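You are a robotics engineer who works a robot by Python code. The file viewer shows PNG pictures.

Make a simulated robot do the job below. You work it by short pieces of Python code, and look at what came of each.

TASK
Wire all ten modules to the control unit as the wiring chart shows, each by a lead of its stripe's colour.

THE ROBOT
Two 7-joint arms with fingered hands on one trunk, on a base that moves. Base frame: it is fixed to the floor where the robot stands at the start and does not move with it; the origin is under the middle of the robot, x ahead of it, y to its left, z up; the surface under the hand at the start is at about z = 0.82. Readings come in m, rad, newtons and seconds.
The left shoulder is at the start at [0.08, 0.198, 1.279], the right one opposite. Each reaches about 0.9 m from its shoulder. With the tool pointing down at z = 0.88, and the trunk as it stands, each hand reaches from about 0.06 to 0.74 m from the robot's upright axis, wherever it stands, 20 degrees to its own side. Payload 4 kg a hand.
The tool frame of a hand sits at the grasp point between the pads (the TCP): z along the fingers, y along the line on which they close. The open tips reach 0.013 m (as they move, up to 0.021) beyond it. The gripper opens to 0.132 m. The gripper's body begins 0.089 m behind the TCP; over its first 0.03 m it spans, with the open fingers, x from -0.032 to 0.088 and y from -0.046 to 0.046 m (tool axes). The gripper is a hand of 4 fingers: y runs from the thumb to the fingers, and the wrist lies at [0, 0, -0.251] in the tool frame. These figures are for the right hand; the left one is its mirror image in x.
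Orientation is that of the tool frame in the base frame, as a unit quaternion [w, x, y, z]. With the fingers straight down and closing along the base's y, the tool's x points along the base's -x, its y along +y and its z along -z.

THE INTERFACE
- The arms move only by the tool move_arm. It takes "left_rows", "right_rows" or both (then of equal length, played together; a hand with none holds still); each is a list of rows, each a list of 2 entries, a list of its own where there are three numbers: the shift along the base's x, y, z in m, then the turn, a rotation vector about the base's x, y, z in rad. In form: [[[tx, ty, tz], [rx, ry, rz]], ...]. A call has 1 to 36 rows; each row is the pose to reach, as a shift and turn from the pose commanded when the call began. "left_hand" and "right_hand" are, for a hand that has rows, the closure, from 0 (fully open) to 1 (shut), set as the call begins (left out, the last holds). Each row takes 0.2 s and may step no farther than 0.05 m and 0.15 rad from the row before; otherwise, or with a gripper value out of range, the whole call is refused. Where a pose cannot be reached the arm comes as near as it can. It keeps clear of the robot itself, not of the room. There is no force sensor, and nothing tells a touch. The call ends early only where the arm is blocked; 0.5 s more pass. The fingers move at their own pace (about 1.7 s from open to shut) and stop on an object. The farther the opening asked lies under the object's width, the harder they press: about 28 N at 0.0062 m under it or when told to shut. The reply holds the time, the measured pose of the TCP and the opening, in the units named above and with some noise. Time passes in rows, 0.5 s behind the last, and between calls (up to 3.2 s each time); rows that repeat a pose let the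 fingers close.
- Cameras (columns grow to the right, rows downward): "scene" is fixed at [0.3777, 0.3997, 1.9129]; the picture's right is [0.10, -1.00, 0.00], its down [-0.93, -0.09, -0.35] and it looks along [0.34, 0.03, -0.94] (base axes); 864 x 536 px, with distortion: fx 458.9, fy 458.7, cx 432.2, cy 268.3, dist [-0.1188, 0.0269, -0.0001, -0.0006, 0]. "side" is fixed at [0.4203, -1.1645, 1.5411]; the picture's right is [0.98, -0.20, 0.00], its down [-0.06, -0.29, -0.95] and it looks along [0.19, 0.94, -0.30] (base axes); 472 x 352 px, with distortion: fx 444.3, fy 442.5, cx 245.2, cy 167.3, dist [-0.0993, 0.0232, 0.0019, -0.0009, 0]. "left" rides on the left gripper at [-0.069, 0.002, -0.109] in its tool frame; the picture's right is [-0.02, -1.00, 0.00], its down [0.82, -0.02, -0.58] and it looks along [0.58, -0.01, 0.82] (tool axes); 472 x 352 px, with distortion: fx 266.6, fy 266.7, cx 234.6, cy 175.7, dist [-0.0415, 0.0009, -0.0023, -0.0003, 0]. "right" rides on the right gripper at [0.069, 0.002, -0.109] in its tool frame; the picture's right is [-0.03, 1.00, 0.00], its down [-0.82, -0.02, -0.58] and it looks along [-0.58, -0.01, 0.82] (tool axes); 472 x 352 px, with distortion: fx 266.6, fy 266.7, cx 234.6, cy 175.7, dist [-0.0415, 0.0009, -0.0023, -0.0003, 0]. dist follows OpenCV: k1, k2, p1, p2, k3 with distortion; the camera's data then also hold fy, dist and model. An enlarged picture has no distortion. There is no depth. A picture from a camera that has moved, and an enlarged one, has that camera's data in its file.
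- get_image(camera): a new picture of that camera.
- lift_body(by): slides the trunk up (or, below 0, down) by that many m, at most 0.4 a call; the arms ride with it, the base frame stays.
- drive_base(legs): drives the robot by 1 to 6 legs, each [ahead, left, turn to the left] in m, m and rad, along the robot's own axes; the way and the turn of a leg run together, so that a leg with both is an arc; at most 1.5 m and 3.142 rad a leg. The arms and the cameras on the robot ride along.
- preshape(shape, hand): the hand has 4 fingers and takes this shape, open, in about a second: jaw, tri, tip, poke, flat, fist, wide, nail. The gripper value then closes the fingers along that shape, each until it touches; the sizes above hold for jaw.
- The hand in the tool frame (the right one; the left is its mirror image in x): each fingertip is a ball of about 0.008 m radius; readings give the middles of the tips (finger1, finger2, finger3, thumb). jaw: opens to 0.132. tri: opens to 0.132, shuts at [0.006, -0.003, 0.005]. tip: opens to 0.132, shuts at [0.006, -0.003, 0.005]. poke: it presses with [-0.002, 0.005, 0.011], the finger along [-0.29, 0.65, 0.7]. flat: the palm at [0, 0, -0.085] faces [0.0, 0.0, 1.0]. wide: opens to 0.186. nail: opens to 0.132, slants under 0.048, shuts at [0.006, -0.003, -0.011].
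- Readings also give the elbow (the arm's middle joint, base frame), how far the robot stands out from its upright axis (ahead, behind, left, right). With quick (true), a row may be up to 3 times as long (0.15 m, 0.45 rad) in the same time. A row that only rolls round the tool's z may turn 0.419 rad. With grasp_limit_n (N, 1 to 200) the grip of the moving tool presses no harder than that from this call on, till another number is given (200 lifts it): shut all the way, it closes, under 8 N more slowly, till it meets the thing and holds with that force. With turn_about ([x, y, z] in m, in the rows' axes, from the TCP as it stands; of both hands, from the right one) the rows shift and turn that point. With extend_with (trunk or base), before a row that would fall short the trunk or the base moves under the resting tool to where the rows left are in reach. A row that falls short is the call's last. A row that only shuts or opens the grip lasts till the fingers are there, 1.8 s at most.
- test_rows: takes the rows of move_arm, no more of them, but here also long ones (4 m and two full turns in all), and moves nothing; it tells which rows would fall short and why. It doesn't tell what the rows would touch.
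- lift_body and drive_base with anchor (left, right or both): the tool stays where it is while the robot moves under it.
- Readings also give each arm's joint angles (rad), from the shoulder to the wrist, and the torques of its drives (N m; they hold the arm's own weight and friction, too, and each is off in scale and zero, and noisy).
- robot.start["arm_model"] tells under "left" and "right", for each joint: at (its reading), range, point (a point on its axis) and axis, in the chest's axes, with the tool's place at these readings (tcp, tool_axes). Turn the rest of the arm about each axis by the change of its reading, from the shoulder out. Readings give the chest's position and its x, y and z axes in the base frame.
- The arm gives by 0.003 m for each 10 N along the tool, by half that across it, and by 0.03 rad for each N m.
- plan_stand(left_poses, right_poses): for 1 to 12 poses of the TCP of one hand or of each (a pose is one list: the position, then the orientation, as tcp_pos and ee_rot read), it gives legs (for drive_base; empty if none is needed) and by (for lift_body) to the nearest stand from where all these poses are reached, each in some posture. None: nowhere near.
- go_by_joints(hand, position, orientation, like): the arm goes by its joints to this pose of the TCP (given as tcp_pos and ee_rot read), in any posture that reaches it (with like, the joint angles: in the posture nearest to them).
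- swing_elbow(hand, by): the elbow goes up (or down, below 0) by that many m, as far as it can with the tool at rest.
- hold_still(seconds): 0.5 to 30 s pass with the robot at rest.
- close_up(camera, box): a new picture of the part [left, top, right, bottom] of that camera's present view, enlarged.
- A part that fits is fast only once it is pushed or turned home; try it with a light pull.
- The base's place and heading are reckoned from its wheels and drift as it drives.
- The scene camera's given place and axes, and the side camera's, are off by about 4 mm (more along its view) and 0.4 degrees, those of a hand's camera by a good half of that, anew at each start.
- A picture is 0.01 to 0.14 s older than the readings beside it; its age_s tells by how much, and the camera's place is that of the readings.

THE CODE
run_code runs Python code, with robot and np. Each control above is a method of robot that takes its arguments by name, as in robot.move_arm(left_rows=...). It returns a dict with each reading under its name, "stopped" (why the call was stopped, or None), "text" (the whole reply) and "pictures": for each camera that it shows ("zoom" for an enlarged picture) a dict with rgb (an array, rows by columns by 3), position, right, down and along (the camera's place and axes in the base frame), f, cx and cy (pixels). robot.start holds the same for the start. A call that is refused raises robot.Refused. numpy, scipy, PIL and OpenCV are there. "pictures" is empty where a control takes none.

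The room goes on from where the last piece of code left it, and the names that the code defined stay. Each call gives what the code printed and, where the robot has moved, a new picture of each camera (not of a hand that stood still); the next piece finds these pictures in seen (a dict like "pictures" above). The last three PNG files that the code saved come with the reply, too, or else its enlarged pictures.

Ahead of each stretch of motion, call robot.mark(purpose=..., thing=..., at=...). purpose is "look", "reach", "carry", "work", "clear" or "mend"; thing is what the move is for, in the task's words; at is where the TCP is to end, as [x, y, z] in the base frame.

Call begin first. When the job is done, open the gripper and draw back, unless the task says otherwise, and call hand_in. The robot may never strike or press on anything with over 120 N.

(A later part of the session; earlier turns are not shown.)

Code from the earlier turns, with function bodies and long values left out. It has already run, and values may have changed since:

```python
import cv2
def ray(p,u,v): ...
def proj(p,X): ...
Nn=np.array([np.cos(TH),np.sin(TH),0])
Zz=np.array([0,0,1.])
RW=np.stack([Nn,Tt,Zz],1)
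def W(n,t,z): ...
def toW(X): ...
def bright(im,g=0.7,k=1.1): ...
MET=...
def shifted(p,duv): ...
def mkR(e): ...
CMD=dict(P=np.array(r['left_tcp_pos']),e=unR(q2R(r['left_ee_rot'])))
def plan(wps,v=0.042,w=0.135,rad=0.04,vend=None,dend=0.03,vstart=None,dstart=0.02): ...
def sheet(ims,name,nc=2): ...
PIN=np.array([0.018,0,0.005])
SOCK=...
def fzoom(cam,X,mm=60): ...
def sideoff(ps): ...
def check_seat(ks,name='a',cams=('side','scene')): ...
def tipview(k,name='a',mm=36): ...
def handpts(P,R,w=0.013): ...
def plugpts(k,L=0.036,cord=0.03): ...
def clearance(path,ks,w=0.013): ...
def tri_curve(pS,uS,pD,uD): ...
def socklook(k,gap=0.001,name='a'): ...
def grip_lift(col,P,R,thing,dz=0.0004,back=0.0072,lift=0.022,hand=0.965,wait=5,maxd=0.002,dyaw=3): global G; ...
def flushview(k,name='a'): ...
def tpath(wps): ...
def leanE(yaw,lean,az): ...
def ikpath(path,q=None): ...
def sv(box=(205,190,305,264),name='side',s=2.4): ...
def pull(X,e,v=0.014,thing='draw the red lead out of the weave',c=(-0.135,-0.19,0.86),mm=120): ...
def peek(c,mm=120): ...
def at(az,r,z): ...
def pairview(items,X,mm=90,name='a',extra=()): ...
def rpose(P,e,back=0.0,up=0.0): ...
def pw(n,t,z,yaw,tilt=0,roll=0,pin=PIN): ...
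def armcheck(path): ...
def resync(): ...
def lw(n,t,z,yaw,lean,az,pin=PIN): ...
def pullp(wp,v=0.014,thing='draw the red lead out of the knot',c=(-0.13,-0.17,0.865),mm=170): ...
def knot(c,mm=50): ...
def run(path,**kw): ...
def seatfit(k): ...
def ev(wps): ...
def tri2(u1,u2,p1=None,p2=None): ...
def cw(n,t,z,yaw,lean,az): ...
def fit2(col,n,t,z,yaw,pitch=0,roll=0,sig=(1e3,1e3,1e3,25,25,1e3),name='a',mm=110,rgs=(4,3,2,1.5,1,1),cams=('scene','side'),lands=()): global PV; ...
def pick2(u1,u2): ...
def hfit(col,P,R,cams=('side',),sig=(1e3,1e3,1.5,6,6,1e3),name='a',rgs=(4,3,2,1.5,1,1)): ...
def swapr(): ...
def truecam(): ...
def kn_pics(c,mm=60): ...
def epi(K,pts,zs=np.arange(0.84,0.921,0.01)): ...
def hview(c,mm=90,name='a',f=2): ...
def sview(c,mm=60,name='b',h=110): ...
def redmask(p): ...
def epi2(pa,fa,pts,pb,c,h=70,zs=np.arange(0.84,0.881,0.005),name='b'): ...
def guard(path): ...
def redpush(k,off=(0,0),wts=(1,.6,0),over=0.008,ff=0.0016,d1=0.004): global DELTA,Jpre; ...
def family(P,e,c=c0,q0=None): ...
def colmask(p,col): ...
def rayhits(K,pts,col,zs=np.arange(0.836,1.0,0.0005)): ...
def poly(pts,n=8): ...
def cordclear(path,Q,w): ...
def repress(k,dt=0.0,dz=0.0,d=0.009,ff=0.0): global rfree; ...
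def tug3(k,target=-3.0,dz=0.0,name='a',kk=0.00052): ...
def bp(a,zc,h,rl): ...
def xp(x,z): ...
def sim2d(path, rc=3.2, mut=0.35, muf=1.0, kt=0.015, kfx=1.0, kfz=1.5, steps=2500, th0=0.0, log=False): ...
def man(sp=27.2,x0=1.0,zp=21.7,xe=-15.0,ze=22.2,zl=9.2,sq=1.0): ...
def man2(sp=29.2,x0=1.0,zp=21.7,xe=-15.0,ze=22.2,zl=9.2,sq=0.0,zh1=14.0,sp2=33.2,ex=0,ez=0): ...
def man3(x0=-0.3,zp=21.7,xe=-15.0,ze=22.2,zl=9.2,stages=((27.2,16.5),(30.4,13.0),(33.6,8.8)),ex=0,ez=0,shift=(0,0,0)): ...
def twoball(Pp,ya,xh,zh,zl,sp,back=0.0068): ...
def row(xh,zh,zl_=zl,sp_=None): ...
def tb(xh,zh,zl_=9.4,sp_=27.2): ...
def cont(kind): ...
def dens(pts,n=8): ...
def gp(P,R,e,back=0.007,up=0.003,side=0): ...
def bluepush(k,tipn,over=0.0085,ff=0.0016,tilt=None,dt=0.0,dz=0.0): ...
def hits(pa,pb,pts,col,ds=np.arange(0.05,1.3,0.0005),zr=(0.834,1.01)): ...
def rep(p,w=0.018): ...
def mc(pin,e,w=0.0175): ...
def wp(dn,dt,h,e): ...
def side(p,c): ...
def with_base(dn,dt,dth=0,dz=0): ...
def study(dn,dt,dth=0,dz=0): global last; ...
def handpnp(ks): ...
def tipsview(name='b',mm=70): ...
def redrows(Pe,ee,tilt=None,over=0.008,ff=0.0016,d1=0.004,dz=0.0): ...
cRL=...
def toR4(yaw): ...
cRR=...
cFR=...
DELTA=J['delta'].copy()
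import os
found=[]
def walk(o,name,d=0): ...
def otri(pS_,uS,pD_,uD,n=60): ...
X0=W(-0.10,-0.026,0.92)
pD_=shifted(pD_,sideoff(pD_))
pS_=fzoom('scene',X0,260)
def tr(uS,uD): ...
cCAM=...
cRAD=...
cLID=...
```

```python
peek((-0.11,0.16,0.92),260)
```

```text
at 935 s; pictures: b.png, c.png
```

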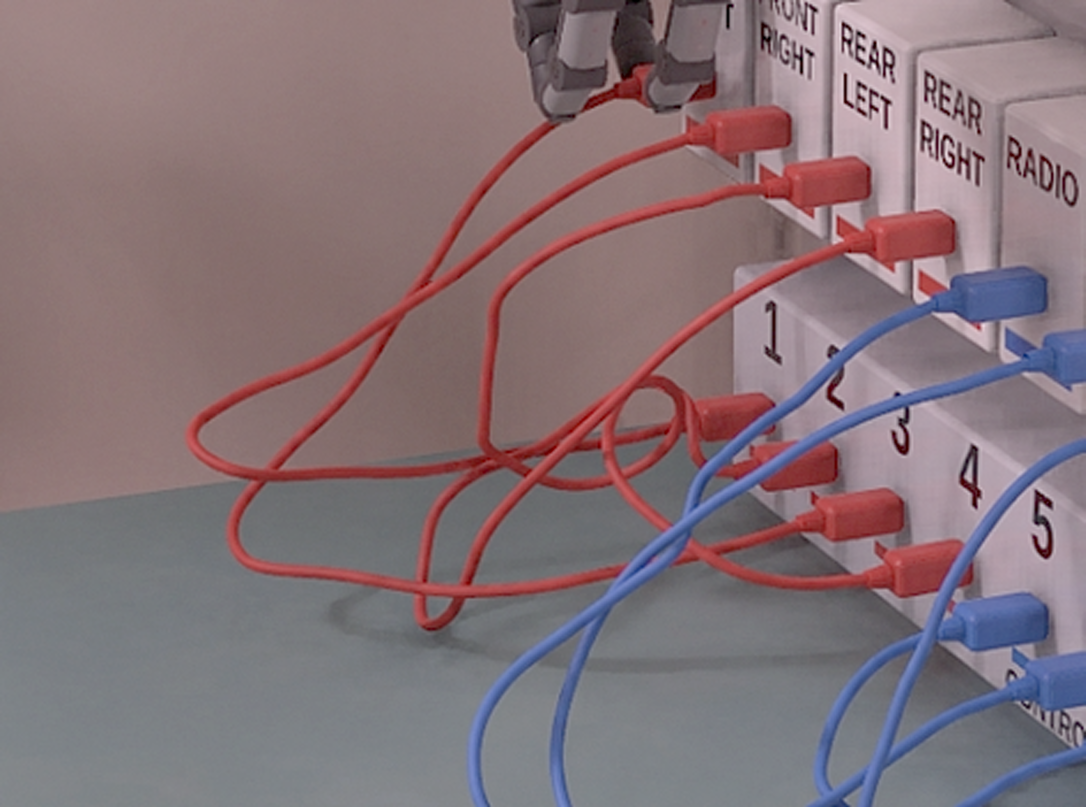

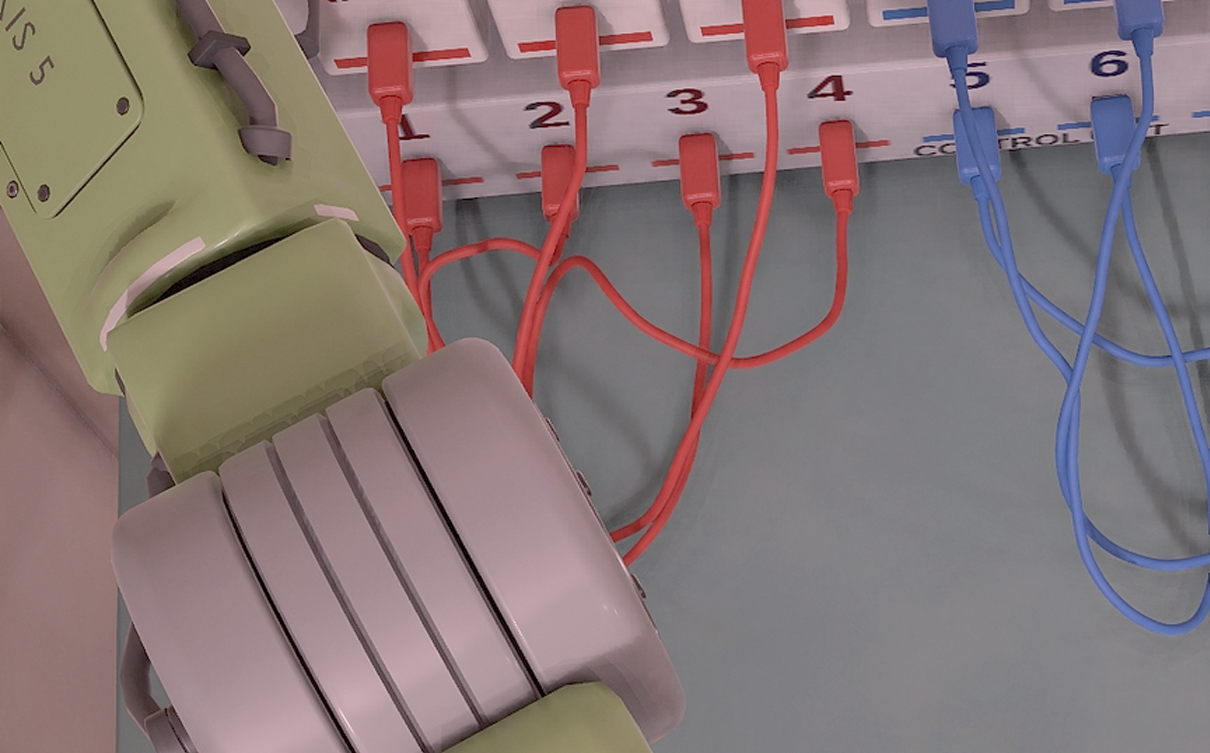

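```python
for nme,c in (('RL',cRL),('RR',cRR),('FR',cFR)):
    print(nme,len(c),np.array([toW(x) for x in c[::max(1,len(c)//14)]]).round(3).tolist())
def posefor(k,yaw,tilt,roll,back=0.0195,up=0.0):
    return np.r_[pw(-back,SOCK[k][1],SOCK[k][2]+up,yaw,tilt,roll)[0],[yaw,tilt,roll]]
for k,cs,ks in ((6,dict(CAM=cCAM[:30],RAD=cRAD[:30],LID=cLID[:25]),['RADIO','CAMERA','LIDAR',5,7]),(3,dict(RL=cRL,RR=cRR,FR=cFR),['RL','RR','FR',2,4])):
    for tilt in (28,36,44,52):
        for yaw in (-20,0,20):
            p_=posefor(k,yaw,tilt,0)
            print(k,tilt,yaw,{n_:cordclear(p_,c,0.017)[0] for n_,c in cs.items()},{a:b[0] for a,b in clearance([p_],ks,0.017).items()})
```

```text
RL 41 [[-0.036, 0.16, 0.985], [-0.042, 0.161, 0.982], [-0.048, 0.162, 0.98], [-0.054, 0.162, 0.978], [-0.06, 0.163, 0.975], [-0.067, 0.164, 0.972], [-0.075, 0.165, 0.968], [-0.083, 0.167, 0.965], [-0.09, 0.168, 0.962], [-0.096, 0.169, 0.958], [-0.102, 0.17, 0.954], [-0.109, 0.171, 0.949], [-0.115, 0.172, 0.945], [-0.115, 0.173, 0.932], [-0.115, 0.174, 0.92], [-0.115, 0.174, 0.908], [-0.115, 0.175, 0.895], [-0.106, 0.175, 0.893], [-0.098, 0.175, 0.89], [-0.089, 0.175, 0.888], [-0.08, 0.175, 0.885]]
RR 57 [[-0.036, 0.096, 0.985], [-0.053, 0.098, 0.976], [-0.07, 0.1, 0.968], [-0.085, 0.104, 0.954], [-0.1, 0.108, 0.94], [-0.113, 0.114, 0.92], [-0.125, 0.12, 0.9], [-0.135, 0.127, 0.88], [-0.145, 0.135, 0.86], [-0.146, 0.147, 0.856], [-0.147, 0.16, 0.853], [-0.141, 0.173, 0.862], [-0.135, 0.185, 0.872], [-0.118, 0.19, 0.879], [-0.1, 0.195, 0.885]]
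FR 65 [[-0.036, 0.224, 0.985], [-0.058, 0.223, 0.98], [-0.08, 0.222, 0.975], [-0.105, 0.22, 0.965], [-0.13, 0.218, 0.955], [-0.15, 0.216, 0.946], [-0.17, 0.215, 0.938], [-0.19, 0.214, 0.933], [-0.21, 0.213, 0.928], [-0.221, 0.204, 0.922], [-0.232, 0.195, 0.915], [-0.221, 0.186, 0.908], [-0.21, 0.178, 0.9], [-0.18, 0.191, 0.894], [-0.15, 0.205, 0.888], [-0.095, 0.22, 0.885], [-0.04, 0.234, 0.881]]
6 28 -20 {'CAM': np.float64(-9.3), 'RAD': np.float64(-10.0), 'LID': np.float64(36.8)} {'RADIO': np.float64(-6.3), 'CAMERA': np.float64(0.7), 'LIDAR': np.float64(40.9), 5: np.float64(-8.3), 7: np.float64(11.4)}
6 28 0 {'CAM': np.float64(-8.3), 'RAD': np.float64(-6.7), 'LID': np.float64(19.4)} {'RADIO': np.float64(10.7), 'CAMERA': np.float64(-2.3), 'LIDAR': np.float64(22.1), 5: np.float64(2.1), 7: np.float64(2.1)}
6 28 20 {'CAM': np.float64(-9.9), 'RAD': np.float64(16.4), 'LID': np.float64(-4.3)} {'RADIO': np.float64(29.6), 'CAMERA': np.float64(-0.3), 'LIDAR': np.float64(2.2), 5: np.float64(11.4), 7: np.float64(-8.3)}
6 36 -20 {'CAM': np.float64(-7.9), 'RAD': np.float64(-8.3), 'LID': np.float64(38.7)} {'RADIO': np.float64(-4.1), 'CAMERA': np.float64(13.5), 'LIDAR': np.float64(50.0), 5: np.float64(-12.0), 7: np.float64(12.2)}
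6 36 0 {'CAM': np.float64(-7.5), 'RAD': np.float64(-5.6), 'LID': np.float64(20.7)} {'RADIO': np.float64(19.2), 'CAMERA': np.float64(11.2), 'LIDAR': np.float64(28.3), 5: np.float64(-0.8), 7: np.float64(-0.8)}
6 36 20 {'CAM': np.float64(-7.9), 'RAD': np.float64(15.6), 'LID': np.float64(-5.8)} {'RADIO': np.float64(39.7), 'CAMERA': np.float64(12.3), 'LIDAR': np.float64(2.8), 5: np.float64(12.2), 7: np.float64(-12.0)}
6 44 -20 {'CAM': np.float64(-9.3), 'RAD': np.float64(-10.2), 'LID': np.float64(39.7)} {'RADIO': np.float64(12.1), 'CAMERA': np.float64(27.7), 'LIDAR': np.float64(60.6), 5: np.float64(-9.8), 7: np.float64(12.8)}
6 44 0 {'CAM': np.float64(-9.8), 'RAD': np.float64(-10.6), 'LID': np.float64(22.2)} {'RADIO': np.float64(30.4), 'CAMERA': np.float64(24.8), 'LIDAR': np.float64(37.5), 5: np.float64(-2.3), 7: np.float64(-2.3)}
6 44 20 {'CAM': np.float64(-7.5), 'RAD': np.float64(15.3), 'LID': np.float64(-7.6)} {'RADIO': np.float64(51.3), 'CAMERA': np.float64(25.7), 'LIDAR': np.float64(13.4), 5: np.float64(12.8), 7: np.float64(-9.8)}
6 52 -20 {'CAM': np.float64(-9.5), 'RAD': np.float64(-10.0), 'LID': np.float64(40.3)} {'RADIO': np.float64(28.7), 'CAMERA': np.float64(42.0), 'LIDAR': np.float64(69.8), 5: np.float64(-5.6), 7: np.float64(13.3)}
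6 52 0 {'CAM': np.float64(-9.7), 'RAD': np.float64(-13.7), 'LID': np.float64(24.0)} {'RADIO': np.float64(43.2), 'CAMERA': np.float64(39.1), 'LIDAR': np.float64(48.9), 5: np.float64(-1.4), 7: np.float64(-1.4)}
6 52 20 {'CAM': np.float64(-0.0), 'RAD': np.float64(15.6), 'LID': np.float64(-8.3)} {'RADIO': np.float64(63.1), 'CAMERA': np.float64(39.8), 'LIDAR': np.float64(28.4), 5: np.float64(13.3), 7: np.float64(-5.6)}
3 28 -20 {'RL': np.float64(-11.1), 'RR': np.float64(-2.3), 'FR': np.float64(11.9)} {'RL': np.float64(-7.3), 'RR': np.float64(9.3), 'FR': np.float64(25.3), 2: np.float64(-8.3), 4: np.float64(11.4)}
3 28 0 {'RL': np.float64(-12.5), 'RR': np.float64(-8.0), 'FR': np.float64(36.1)} {'RL': np.float64(-2.3), 'RR': np.float64(-3.9), 'FR': np.float64(45.7), 2: np.float64(2.1), 4: np.float64(2.1)}
3 28 20 {'RL': np.float64(3.0), 'RR': np.float64(-12.0), 'FR': np.float64(51.8)} {'RL': np.float64(6.7), 'RR': np.float64(-10.1), 'FR': np.float64(64.2), 2: np.float64(11.4), 4: np.float64(-8.3)}
3 36 -20 {'RL': np.float64(-8.4), 'RR': np.float64(-2.7), 'FR': np.float64(4.8)} {'RL': np.float64(4.2), 'RR': np.float64(22.3), 'FR': np.float64(25.2), 2: np.float64(-12.0), 4: np.float64(12.2)}
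3 36 0 {'RL': np.float64(-12.0), 'RR': np.float64(-6.1), 'FR': np.float64(33.2)} {'RL': np.float64(11.2), 'RR': np.float64(10.5), 'FR': np.float64(49.6), 2: np.float64(-0.8), 4: np.float64(-0.8)}
3 36 20 {'RL': np.float64(6.7), 'RR': np.float64(-9.3), 'FR': np.float64(50.1)} {'RL': np.float64(20.3), 'RR': np.float64(2.2), 'FR': np.float64(72.0), 2: np.float64(12.2), 4: np.float64(-12.0)}
3 44 -20 {'RL': np.float64(-6.1), 'RR': np.float64(-2.8), 'FR': np.float64(-2.0)} {'RL': np.float64(20.2), 'RR': np.float64(36.2), 'FR': np.float64(28.1), 2: np.float64(-9.8), 4: np.float64(12.8)}
3 44 0 {'RL': np.float64(-9.9), 'RR': np.float64(-7.0), 'FR': np.float64(31.5)} {'RL': np.float64(24.8), 'RR': np.float64(24.4), 'FR': np.float64(56.0), 2: np.float64(-2.3), 4: np.float64(-2.3)}
3 44 20 {'RL': np.float64(5.4), 'RR': np.float64(-10.5), 'FR': np.float64(49.3)} {'RL': np.float64(34.4), 'RR': np.float64(18.6), 'FR': np.float64(79.1), 2: np.float64(12.8), 4: np.float64(-9.8)}
3 52 -20 {'RL': np.float64(-6.6), 'RR': np.float64(-2.5), 'FR': np.float64(0.3)} {'RL': np.float64(34.3), 'RR': np.float64(50.1), 'FR': np.float64(37.1), 2: np.float64(-5.6), 4: np.float64(13.3)}
3 52 0 {'RL': np.float64(-13.1), 'RR': np.float64(-9.1), 'FR': np.float64(31.3)} {'RL': np.float64(39.1), 'RR': np.float64(38.8), 'FR': np.float64(64.7), 2: np.float64(-1.4), 4: np.float64(-1.4)}
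3 52 20 {'RL': np.float64(6.8), 'RR': np.float64(-10.9), 'FR': np.float64(49.5)} {'RL': np.float64(48.5), 'RR': np.float64(33.3), 'FR': np.float64(85.0), 2: np.float64(13.3), 4: np.float64(-5.6)}
at 935 s; pictures: none, as the robot has not moved
```

```python
def edgeviews(ks,name='a',cam='scene',n=5,cols=5):
    ims=[]
    for k in ks:
        P=W(*(SOCK[k]+[-0.001,0,0.006]))
        acc=[]
        for i in range(n):
            p=fzoom(cam,P);acc.append(p['rgb'].astype(float))
        u=proj(p,P)[0];hh=int(0.008*p['f']/((P-p['position'])@p['along']))
        im=np.mean(acc,0).astype(np.uint8);x0,y0=int(u[0]-1.6*hh),int(u[1]-hh)
        im=cv2.resize(bright(im[y0:y0+2*hh,x0:x0+int(3.2*hh)],.6),(288,180),interpolation=cv2.INTER_CUBIC);im=np.ascontiguousarray(im)
        cv2.putText(im,str(k),(4,18),cv2.FONT_HERSHEY_SIMPLEX,0.6,(255,255,255),2);ims.append(im)
    sheet(ims,name,cols)
edgeviews(list(range(1,11))+['FL','FR','RL','RR','RADIO','CAMERA','LIDAR','GPS','ARM','GYRO'])
```

```text
at 935 s; pictures: a.png
```

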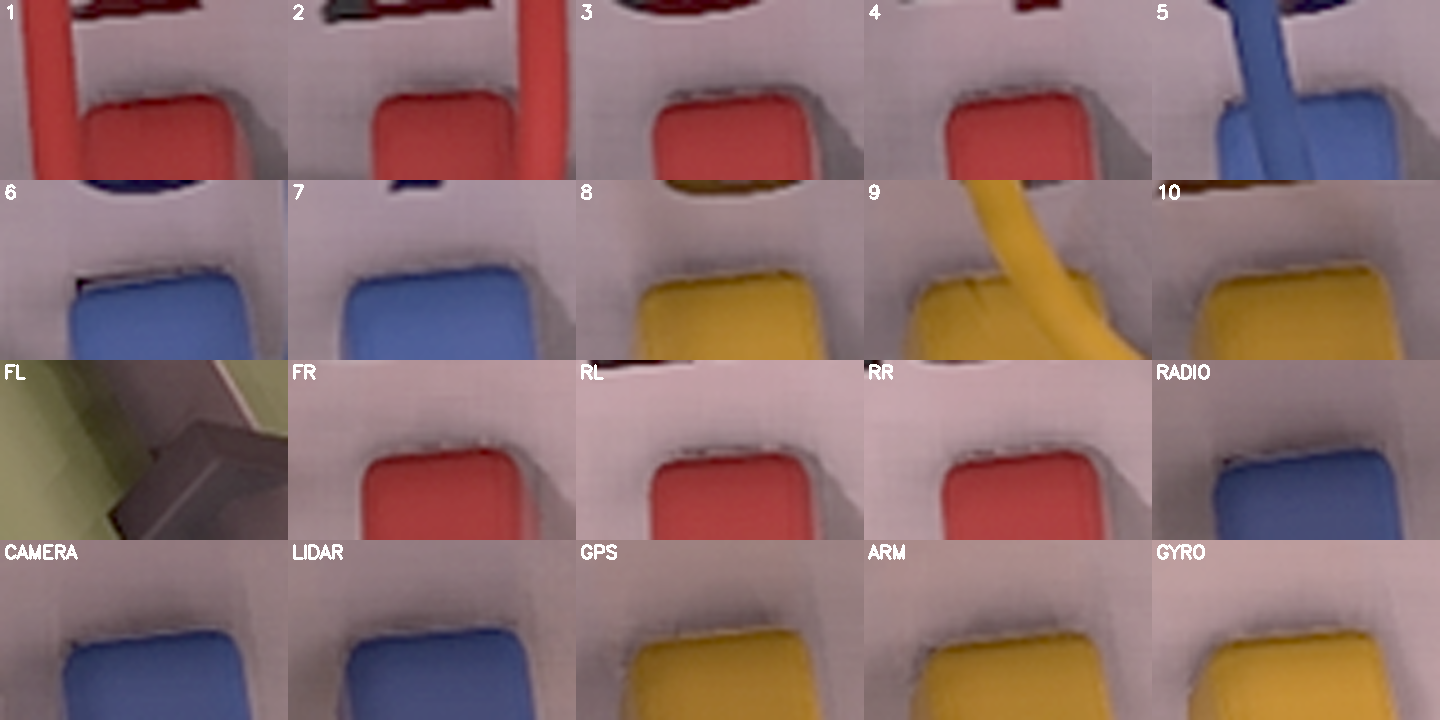

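```python
e0=CMD['e'].copy();P0=CMD['P'].copy();t6=SOCK[6][1]
TL=32
def pin6(d,tl=TL,dt=0): # d back along the tool axis from the grip
    return pw(-0.0195-d*np.sin(np.radians(tl)),t6+dt,0.881+d*np.cos(np.radians(tl)),0,tl,0)
wps=[(P0+0.003*Nn+0.016*Zz,e0),(P0-0.022*Nn+0.05*Zz,e0+[0,2,0]),pw(-0.075,0.10,1.05,0,12,0),pw(-0.075,t6+0.001,1.03,0,20,0),pw(-0.070,t6+0.001,0.965,0,28,0),pin6(0.02)]
path=np.r_[[np.r_[P0+0.003*Nn,e0]]*2,plan(wps,v=0.04,rad=0.03,vstart=0.012,dstart=0.012,vend=0.012,dend=0.05)]
print(len(path),guard(path),max(e for q,e in ikpath(path)) if np.isscalar(ikpath(path[:1])[0][1]) else ikpath(path)[-1][1])
print(clearance(path[4:],['FL','FR','RL','RR','RADIO','CAMERA','LIDAR',5,6,7],0.0177))
for i,p_ in enumerate(path):
    print(i,(toW(p_[:3]+mkR(p_[3:])@PIN)+DELTA).round(3),p_[3:].round(1),[cordclear(p_,c,0.0177)[0] for c in (cCAM,cRAD,cLID,cRR,cRL,cFR)])
```

```text
22 (np.float64(0.0469), 14, np.float64(-2.19), np.float64(-1.41), np.float64(-0.84)) 0.0001978564625583175
{'FL': (np.float64(8.4), 0), 'FR': (np.float64(27.4), 0), 'RL': (np.float64(50.8), 4), 'RR': (np.float64(50.2), 6), 'RADIO': (np.float64(5.6), 11), 'CAMERA': (np.float64(5.5), 17), 'LIDAR': (np.float64(14.8), 11), 5: (np.float64(9.3), 17), 6: (np.float64(6.6), 16), 7: (np.float64(9.3), 17)}
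0 [-0.02   0.288  0.987] [-1.5 -1.6 -0.3] [np.float64(252.1), np.float64(199.9), np.float64(245.9), np.float64(123.5), np.float64(79.7), np.float64(24.9)]
1 [-0.02   0.288  0.987] [-1.5 -1.6 -0.3] [np.float64(252.1), np.float64(199.9), np.float64(245.9), np.float64(123.5), np.float64(79.7), np.float64(24.9)]
2 [-0.022  0.288  0.989] [-1.5 -1.6 -0.3] [np.float64(252.1), np.float64(200.1), np.float64(246.4), np.float64(123.9), np.float64(80.0), np.float64(24.7)]
3 [-0.022  0.288  0.993] [-1.5 -1.6 -0.3] [np.float64(253.5), np.float64(201.2), np.float64(248.7), np.float64(127.7), np.float64(82.2), np.float64(27.6)]
4 [-0.023  0.288  1.005] [-1.5 -1.4 -0.3] [np.float64(256.9), np.float64(204.5), np.float64(254.8), np.float64(136.8), np.float64(87.5), np.float64(35.3)]
5 [-0.042  0.282  1.033] [-1.5  0.4 -0.3] [np.float64(259.3), np.float64(208.9), np.float64(265.5), np.float64(151.3), np.float64(95.7), np.float64(51.0)]
6 [-0.052  0.243  1.041] [-1.2  3.1 -0.2] [np.float64(226.5), np.float64(178.4), np.float64(241.4), np.float64(121.8), np.float64(74.7), np.float64(45.9)]
7 [-0.058  0.202  1.043] [-0.8  5.7 -0.1] [np.float64(190.1), np.float64(144.3), np.float64(216.1), np.float64(93.1), np.float64(55.2), np.float64(49.7)]
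8 [-0.065  0.161  1.046] [-0.5  8.2 -0.1] [np.float64(155.2), np.float64(113.7), np.float64(193.0), np.float64(70.5), np.float64(57.4), np.float64(67.1)]
9 [-0.072  0.12   1.049] [-0.2 10.7 -0. ] [np.float64(123.9), np.float64(89.2), np.float64(175.9), np.float64(60.9), np.float64(63.6), np.float64(96.1)]
10 [-0.075  0.079  1.047] [-0.  13.3 -0. ] [np.float64(93.9), np.float64(64.7), np.float64(150.9), np.float64(60.3), np.float64(84.0), np.float64(124.6)]
11 [-0.075  0.038  1.04 ] [ 0. 16.  0.] [np.float64(63.2), np.float64(51.3), np.float64(113.7), np.float64(66.1), np.float64(107.1), np.float64(154.7)]
12 [-0.075 -0.003  1.033] [ 0.  18.6  0. ] [np.float64(43.0), np.float64(45.6), np.float64(79.8), np.float64(87.1), np.float64(136.5), np.float64(187.0)]
13 [-0.073 -0.025  1.004] [ 0.  23.3  0. ] [np.float64(15.6), np.float64(28.9), np.float64(44.1), np.float64(88.0), np.float64(144.0), np.float64(193.7)]
14 [-0.068 -0.025  0.971] [ 0. 27.  0.] [np.float64(-4.9), np.float64(2.2), np.float64(26.0), np.float64(74.7), np.float64(132.7), np.float64(184.3)]
15 [-0.059 -0.025  0.948] [ 0. 29.  0.] [np.float64(8.0), np.float64(-11.8), np.float64(15.2), np.float64(65.4), np.float64(127.7), np.float64(180.9)]
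16 [-0.05  -0.026  0.931] [ 0. 30.  0.] [np.float64(12.7), np.float64(-10.6), np.float64(8.2), np.float64(62.6), np.float64(126.4), np.float64(179.4)]
17 [-0.043 -0.026  0.919] [ 0.  30.7  0. ] [np.float64(7.8), np.float64(-12.1), np.float64(10.5), np.float64(63.4), np.float64(127.1), np.float64(179.3)]
18 [-0.037 -0.026  0.91 ] [ 0.  31.3  0. ] [np.float64(3.8), np.float64(-10.0), np.float64(12.3), np.float64(65.8), np.float64(128.5), np.float64(179.7)]
19 [-0.033 -0.026  0.903] [ 0.  31.7  0. ] [np.float64(1.0), np.float64(-8.3), np.float64(9.0), np.float64(68.2), np.float64(130.0), np.float64(180.2)]
20 [-0.031 -0.026  0.899] [ 0.  31.9  0. ] [np.float64(-0.8), np.float64(-6.8), np.float64(6.4), np.float64(69.8), np.float64(131.1), np.float64(180.6)]
21 [-0.03  -0.026  0.898] [ 0. 32.  0.] [np.float64(-2.3), np.float64(-5.9), np.float64(5.7), np.float64(70.4), np.float64(131.5), np.float64(180.8)]
at 935 s; pictures: none, as the robot has not moved
```

```python
def plugclear(path,ks,w):
    o={}
    for k in ks:
        Q,rq=plugpts(k,cord=0.002);b=9
        for p in path:
            C,rc=handpts(p[:3]+RW@DELTA,mkR(p[3:]),w);b=min(b,(np.linalg.norm(C[:,None]-Q[None],axis=2)-rc[:,None]-rq[None]).min())
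        o[k]=round(float(b)*1e3,1)
    return o
best=[]
for nn in (-0.052,-0.058,-0.065):
  for tt in (-0.028,-0.026,-0.024):
    for yw in (0,-8,-15):
      for tl in (18,26):
        a=pw(nn-0.006,tt,1.02,yw,tl,0);b=pw(nn,tt,0.975,yw,tl,0)
        seg=np.linspace(np.r_[a[0],a[1]],np.r_[b[0],b[1]],8);c=pin6(0.045);seg=np.r_[seg,np.linspace(seg[-1],np.r_[c[0],c[1]],8)]
        best.append((float(cordclear(seg,cCAM,0.0177)[0]),min(plugclear(seg,['RADIO','CAMERA','LIDAR'],0.0177).values()),nn,tt,yw,tl))
for b in sorted(best,reverse=True)[:12]: print(b)
```

```text
(2.4, 18.8, -0.065, -0.024, -15, 26)
(2.4, 16.4, -0.065, -0.024, -15, 18)
(2.3, 13.9, -0.058, -0.028, -15, 18)
(2.1, 12.5, -0.052, -0.028, -15, 26)
(2.1, 10.6, -0.052, -0.028, -15, 18)
(2.0, 16.0, -0.058, -0.028, -15, 26)
(1.9, 15.2, -0.058, -0.026, -15, 26)
(1.9, 13.2, -0.058, -0.026, -15, 18)
(1.6, 16.9, -0.065, -0.026, -15, 18)
(1.4, 19.3, -0.065, -0.026, -15, 26)
(0.2, 11.7, -0.052, -0.026, -15, 26)
(0.2, 9.8, -0.052, -0.026, -15, 18)
at 935 s; pictures: none, as the robot has not moved
```

```python
wps=[(P0+0.003*Nn+0.016*Zz,e0),(P0-0.022*Nn+0.05*Zz,e0+[0,2,0]),pw(-0.072,0.10,1.055,-6,12,0),pw(-0.068,-0.0265,1.045,-14,22,0),pw(-0.060,-0.0265,0.972,-14,25,0),pin6(0.045),pin6(0.02)]
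path=np.r_[[np.r_[P0+0.003*Nn,e0]]*2,plan(wps,v=0.036,rad=0.02,vstart=0.012,dstart=0.012,vend=0.010,dend=0.07)]
print(len(path),guard(path),plugclear(path[4:],['FL','FR','RL','RR','RADIO','CAMERA','LIDAR',5,6,7],0.0177))
print([float(cordclear(p_,cCAM,0.0177)[0]) for p_ in path[10:]])
assert len(path)<=36
i0=7
robot.mark(purpose='clear',thing='plug in FRONT LEFT',at=path[i0-1][:3].tolist())
# one flowing call: let go, rise, and travel on to port 6
robot.mark(purpose='reach',thing='blue plug in port 6, standing a little proud',at=path[-1][:3].tolist())
r=run(path,hand=0.85)
rfree=r
print(r['left_fingertips'])
x=handpnp([6,5,7])
tipview(6,'a',mm=70);sview((-0.07,-0.026,0.93),200,'b',h=170)
```

```text
27 (np.float64(0.05), 0, np.float64(-2.2), np.float64(-1.41), np.float64(-1.03)) {'FL': 4.5, 'FR': 23.1, 'RL': 54.8, 'RR': 63.7, 'RADIO': 16.9, 'CAMERA': 20.2, 'LIDAR': 32.4, 5: 18.3, 6: 7.6, 7: 18.3}
[133.2, 108.4, 81.5, 60.7, 48.8, 21.8, 3.6, 6.7, 15.9, 18.9, 14.1, 8.5, 4.3, 2.0, 0.1, -1.3, -2.3]
t 941.4 stop None W [-0.0476 -0.0259  0.8979] e [-0.33 32.07  0.07] err mm [6.47 1.92 1.17] w 0.0201 q [0.398, -0.133, 0.843, 0.881, 0.246, -1.218, -1.065] cz 1.411
[[-0.0178, 0.0182, 0.0054], [0.0179, 0.0176, 0.005], [0.0179, -0.0178, 0.0051], [-0.018, -0.0174, 0.005]]
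6 [ 0.9  0.8 -2.8] [1.8 1.1 0.1] 0.42 102
5 [-4.8  0.4 -0.4] [-4.3 -0.   0.3] 0.36 37
7 [-4.   1.5 -0.8] [ 5.   0.  -0.5] 0.81 43
x [ 0.94 -0.73  2.   -0.   -0.   -0.  ] rms 0.1
at 941 s; pictures: scene, left, side, a.png, b.png
```

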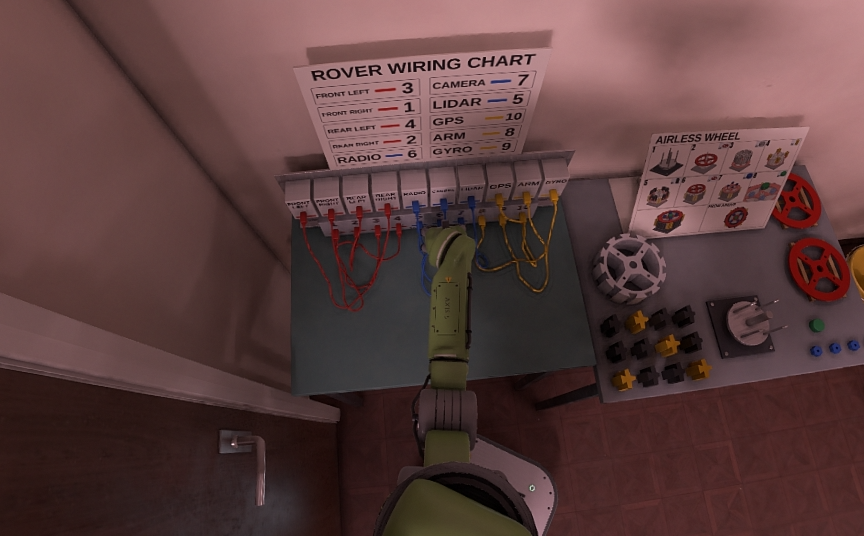

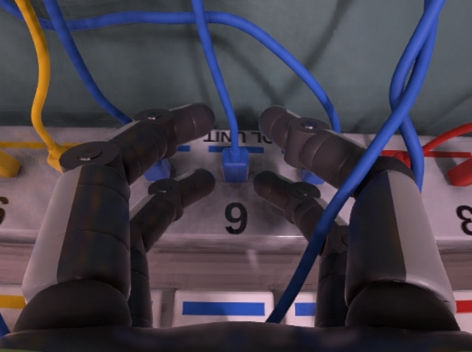

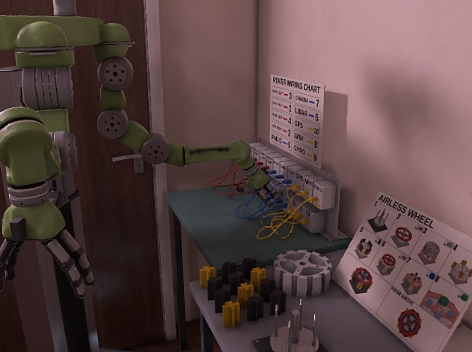

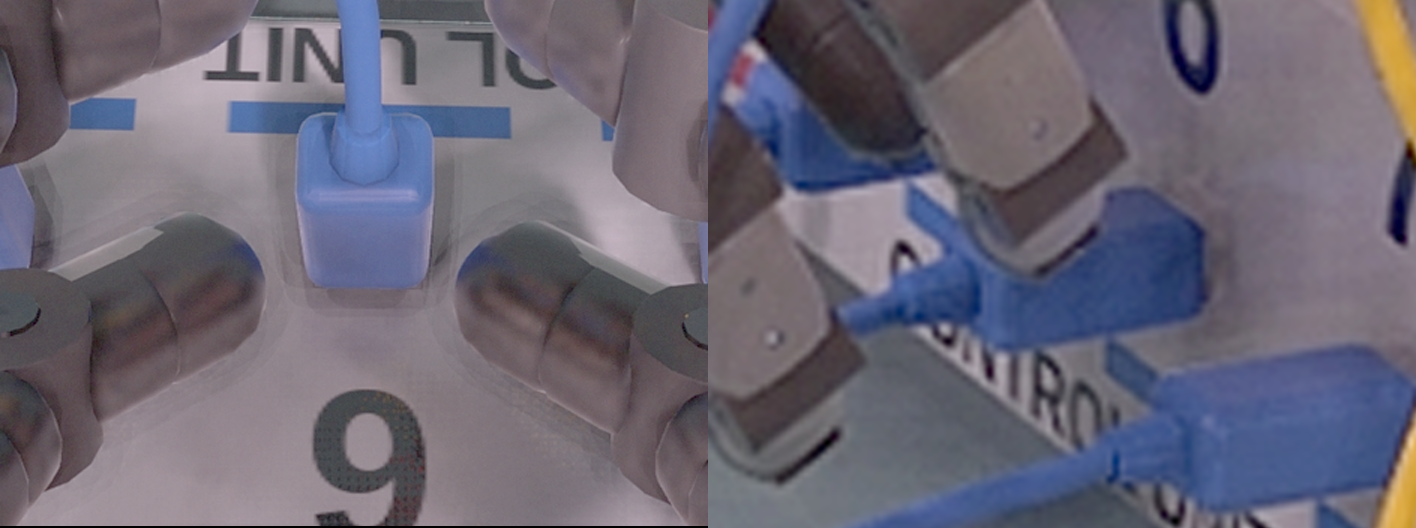

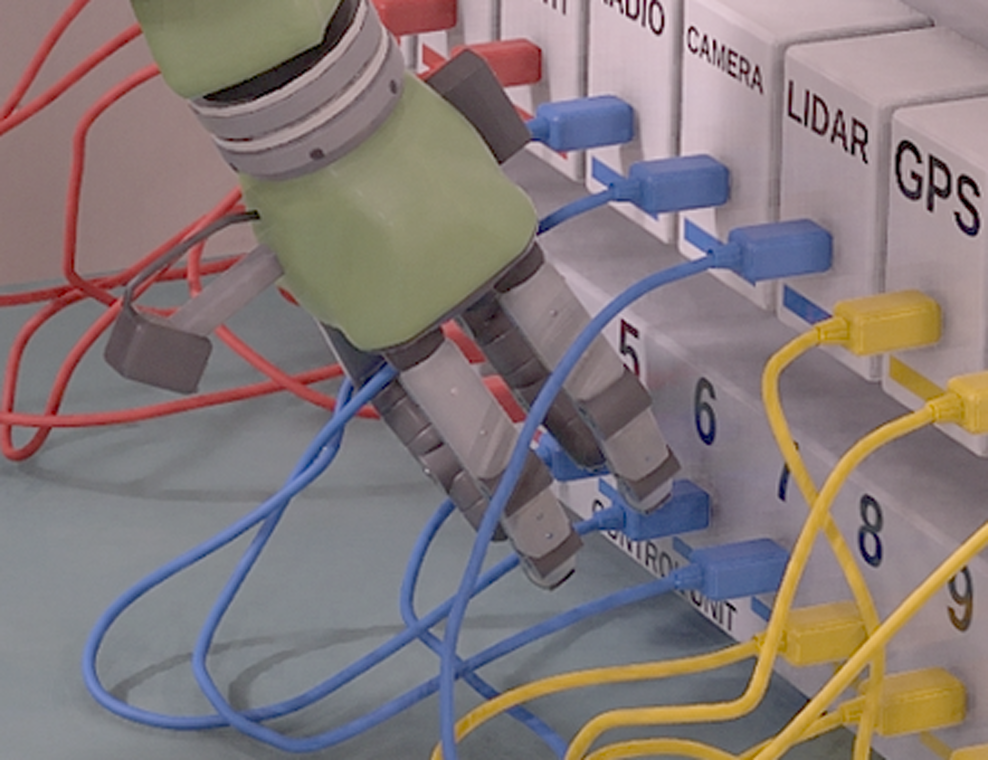

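```python
tipsview('b',70)
print(toW(CMD['P']+RW@DELTA+mkR(CMD['e'])@PIN), sideoff(fzoom('side',W(*SOCK[6]))))
P2,R2=socklook(6,0.0005,'a')
```

```text
[-0.0301 -0.026   0.898 ] [0. 0.]
seen [-0.0151 -0.0253  0.8785] nominal [-0.0144 -0.026   0.881 ] [2.  4.4 0.5] {'med': 0.36, 'n': 101, 'sd': [0.51, 0.04, 0.24, 0.54, 0.43, 0.24]}
at 941 s; pictures: b.png, a.png
```

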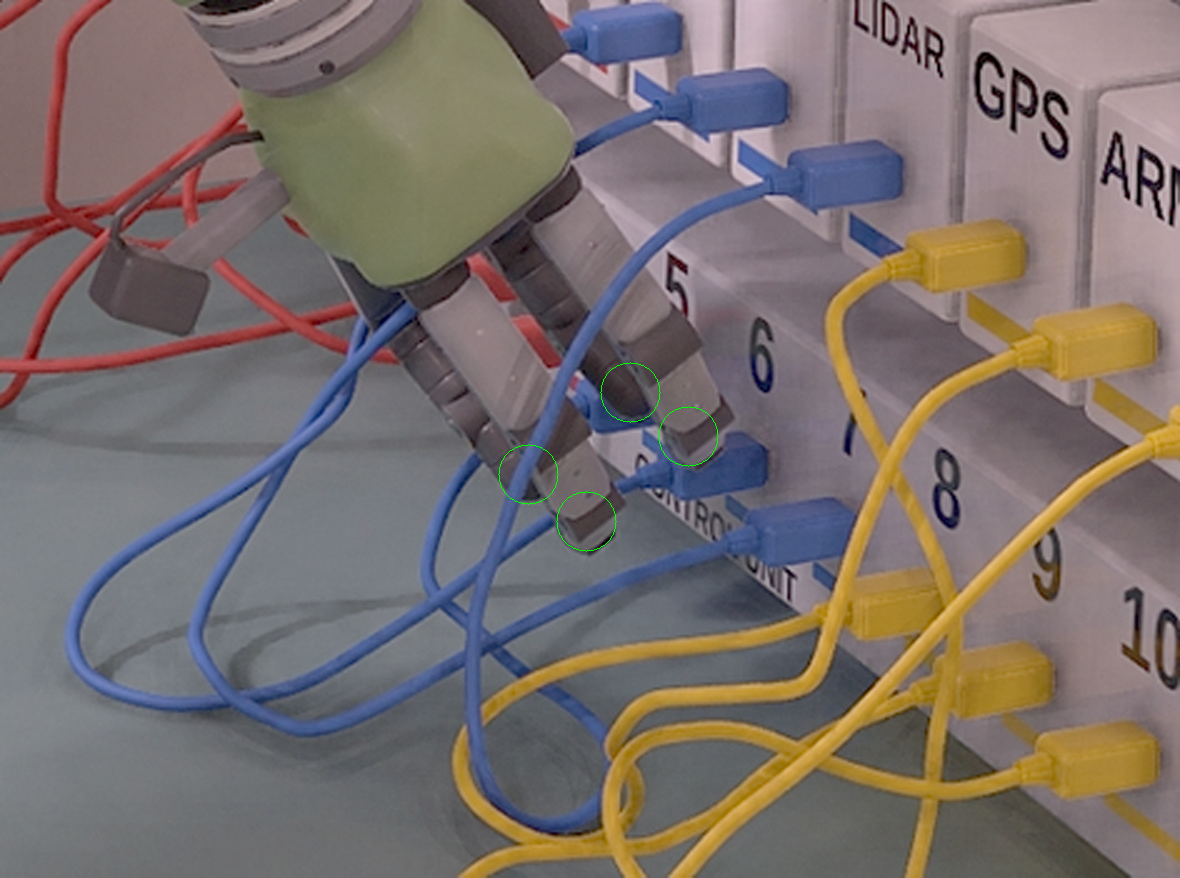

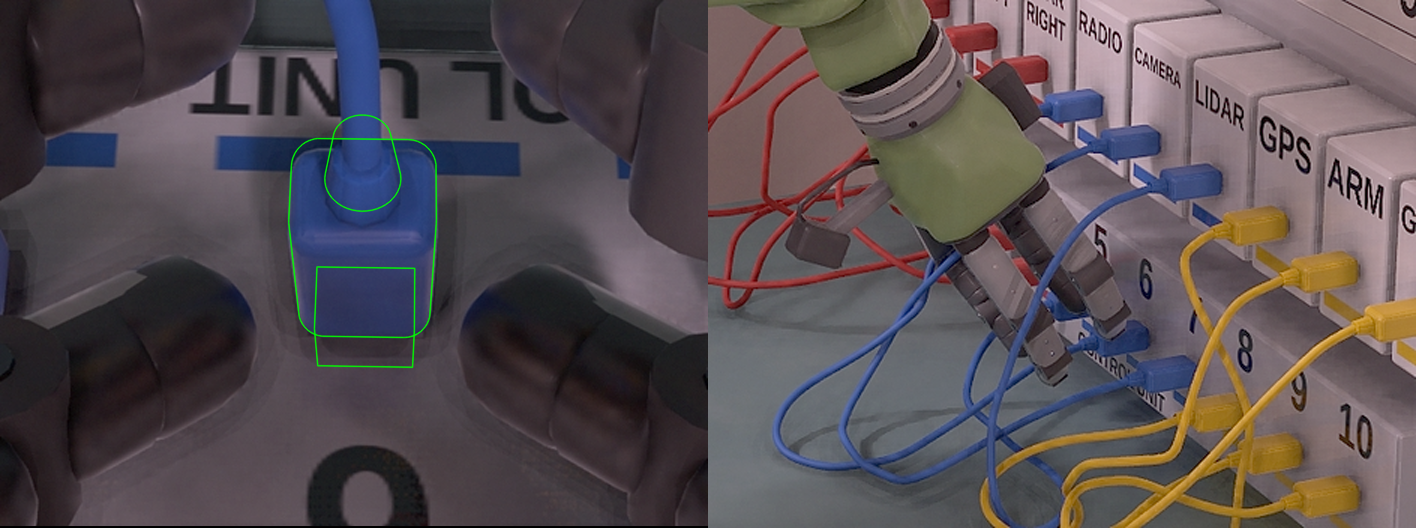

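```python
g=pw(-0.0195,t6+0.0007,0.881-0.0008,0,TL,0)
robot.mark(purpose='reach',thing='blue plug in port 6',at=g[0].tolist())
r=run(plan([g],v=0.008));rfree=r
tipview(6,'b',mm=60)
check_seat([6,'CAMERA','RADIO'],None,cams=('side',))
repress(6,d=0.008,ff=0.0008)
check_seat([6,'CAMERA','RADIO',7],None,cams=('side',))
```

```text
t 942.8 stop None W [-0.0364 -0.0253  0.8801] e [-0.33 32.07  0.07] err mm [7.01 1.85 1.13] w 0.0201 q [0.403, -0.061, 0.775, 0.819, 0.222, -1.148, -1.089] cz 1.411
6 front gap mm 0.2 t,z [-0.  -0.1] [ 0.4  0.8 -0.1] 0.27 26 0.35
CAMERA front gap mm 0.19 t,z [0.  0.1] [-0.2 -0.9 -0.2] 0.18 62 0.28
RADIO front gap mm -0.28 t,z [-0.  -0.1] [ 0.8 -0.7 -0.7] 0.32 59 0.29
t 945.2 stop None W [-0.0359 -0.0256  0.8774] e [-0.06 31.87  0.37] err mm [-0.44  1.54 -2.37] w 0.0002 q [0.401, -0.035, 0.761, 0.798, 0.215, -1.145, -1.08] cz 1.4113
push (array([13.2,  0.5, -1.4]), 1.8) [0.0066, 0.012, -0.0128, -0.0029]
6 front gap mm -0.09 t,z [-0.  -0.1] [ 0.2  0.3 -0.1] 0.18 27 0.33
CAMERA front gap mm 0.23 t,z [0. 0.] [-0.2 -0.8 -0.2] 0.2 62 0.28
RADIO front gap mm -0.28 t,z [-0.  -0.1] [ 0.5 -1.1 -0.6] 0.27 59 0.29
7 front gap mm 0.53 t,z [0.1 0.2] [ 1.  -0.4 -0.4] 0.29 62 0.33
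at 945 s; pictures: scene, left, side, b.png, a.png
```

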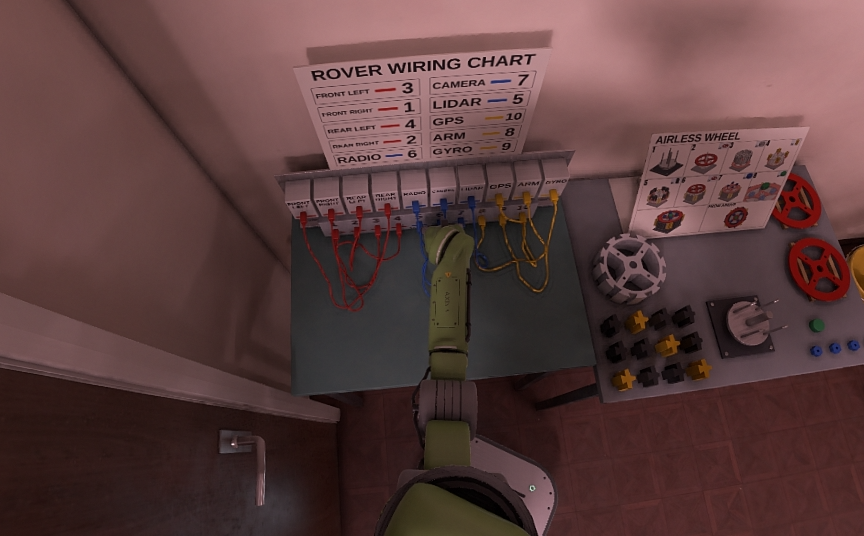

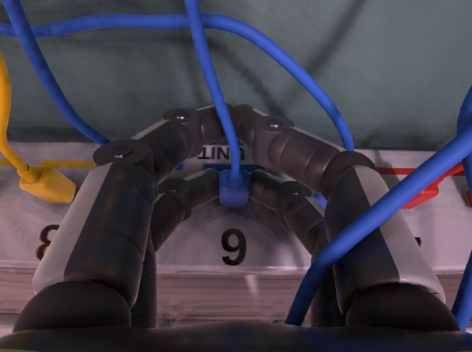

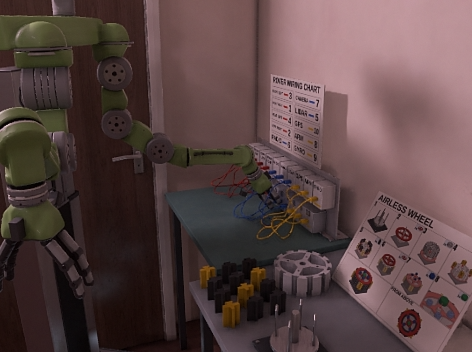

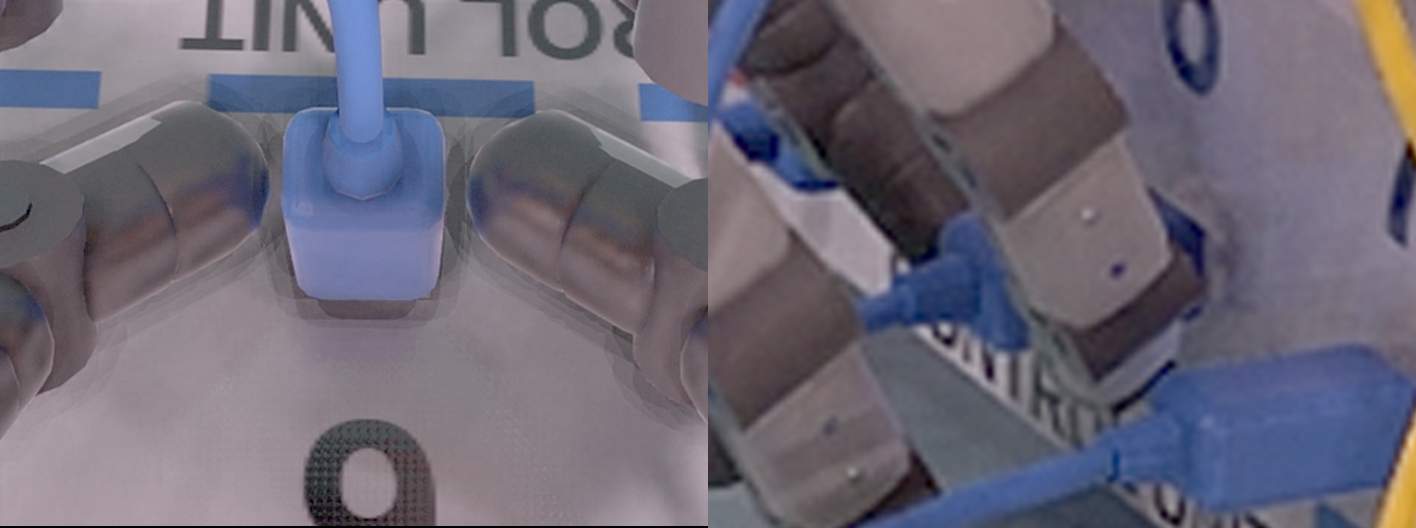

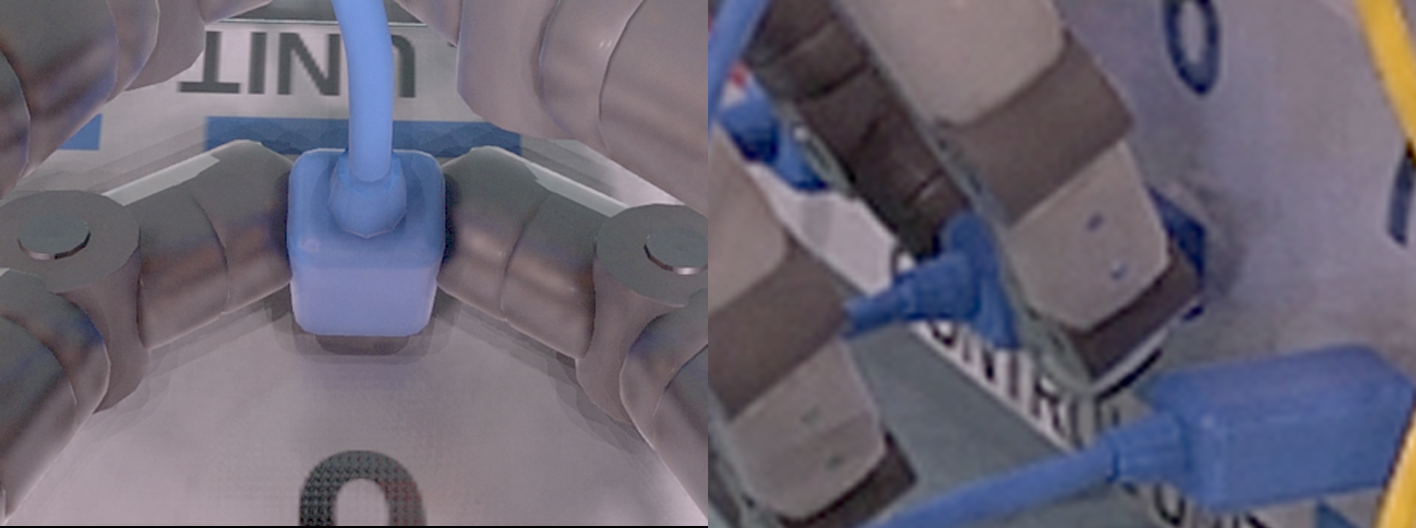

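```python
tug3(6,target=-3.0,dz=-0.0005,kk=0.00055)
check_seat([6,7,'CAMERA','RADIO'],'b',cams=('side',))
```

```text
t 946.5 stop None W [-0.0356 -0.0248  0.8807] e [ 0.   32.11  0.22] err mm [8.72 2.3  1.43] w 0.0002 q [0.401, -0.063, 0.778, 0.82, 0.216, -1.15, -1.077] cz 1.4112
pull 8.9 (array([-3.8,  0.1,  3.1]), 1.7)
6 front gap mm -0.28 t,z [0.1 0.3] [-0.7 -2.7 -0.1] 0.29 34 0.3
7 front gap mm 0.55 t,z [0.1 0.2] [ 0.9 -0.4 -0.4] 0.32 62 0.33
CAMERA front gap mm 0.2 t,z [0. 0.] [-0.2 -0.8 -0.2] 0.19 62 0.28
RADIO front gap mm -0.26 t,z [-0.  -0.1] [ 0.7 -0.8 -0.6] 0.27 59 0.29
at 946 s; pictures: scene, side, a.png, b.png
```

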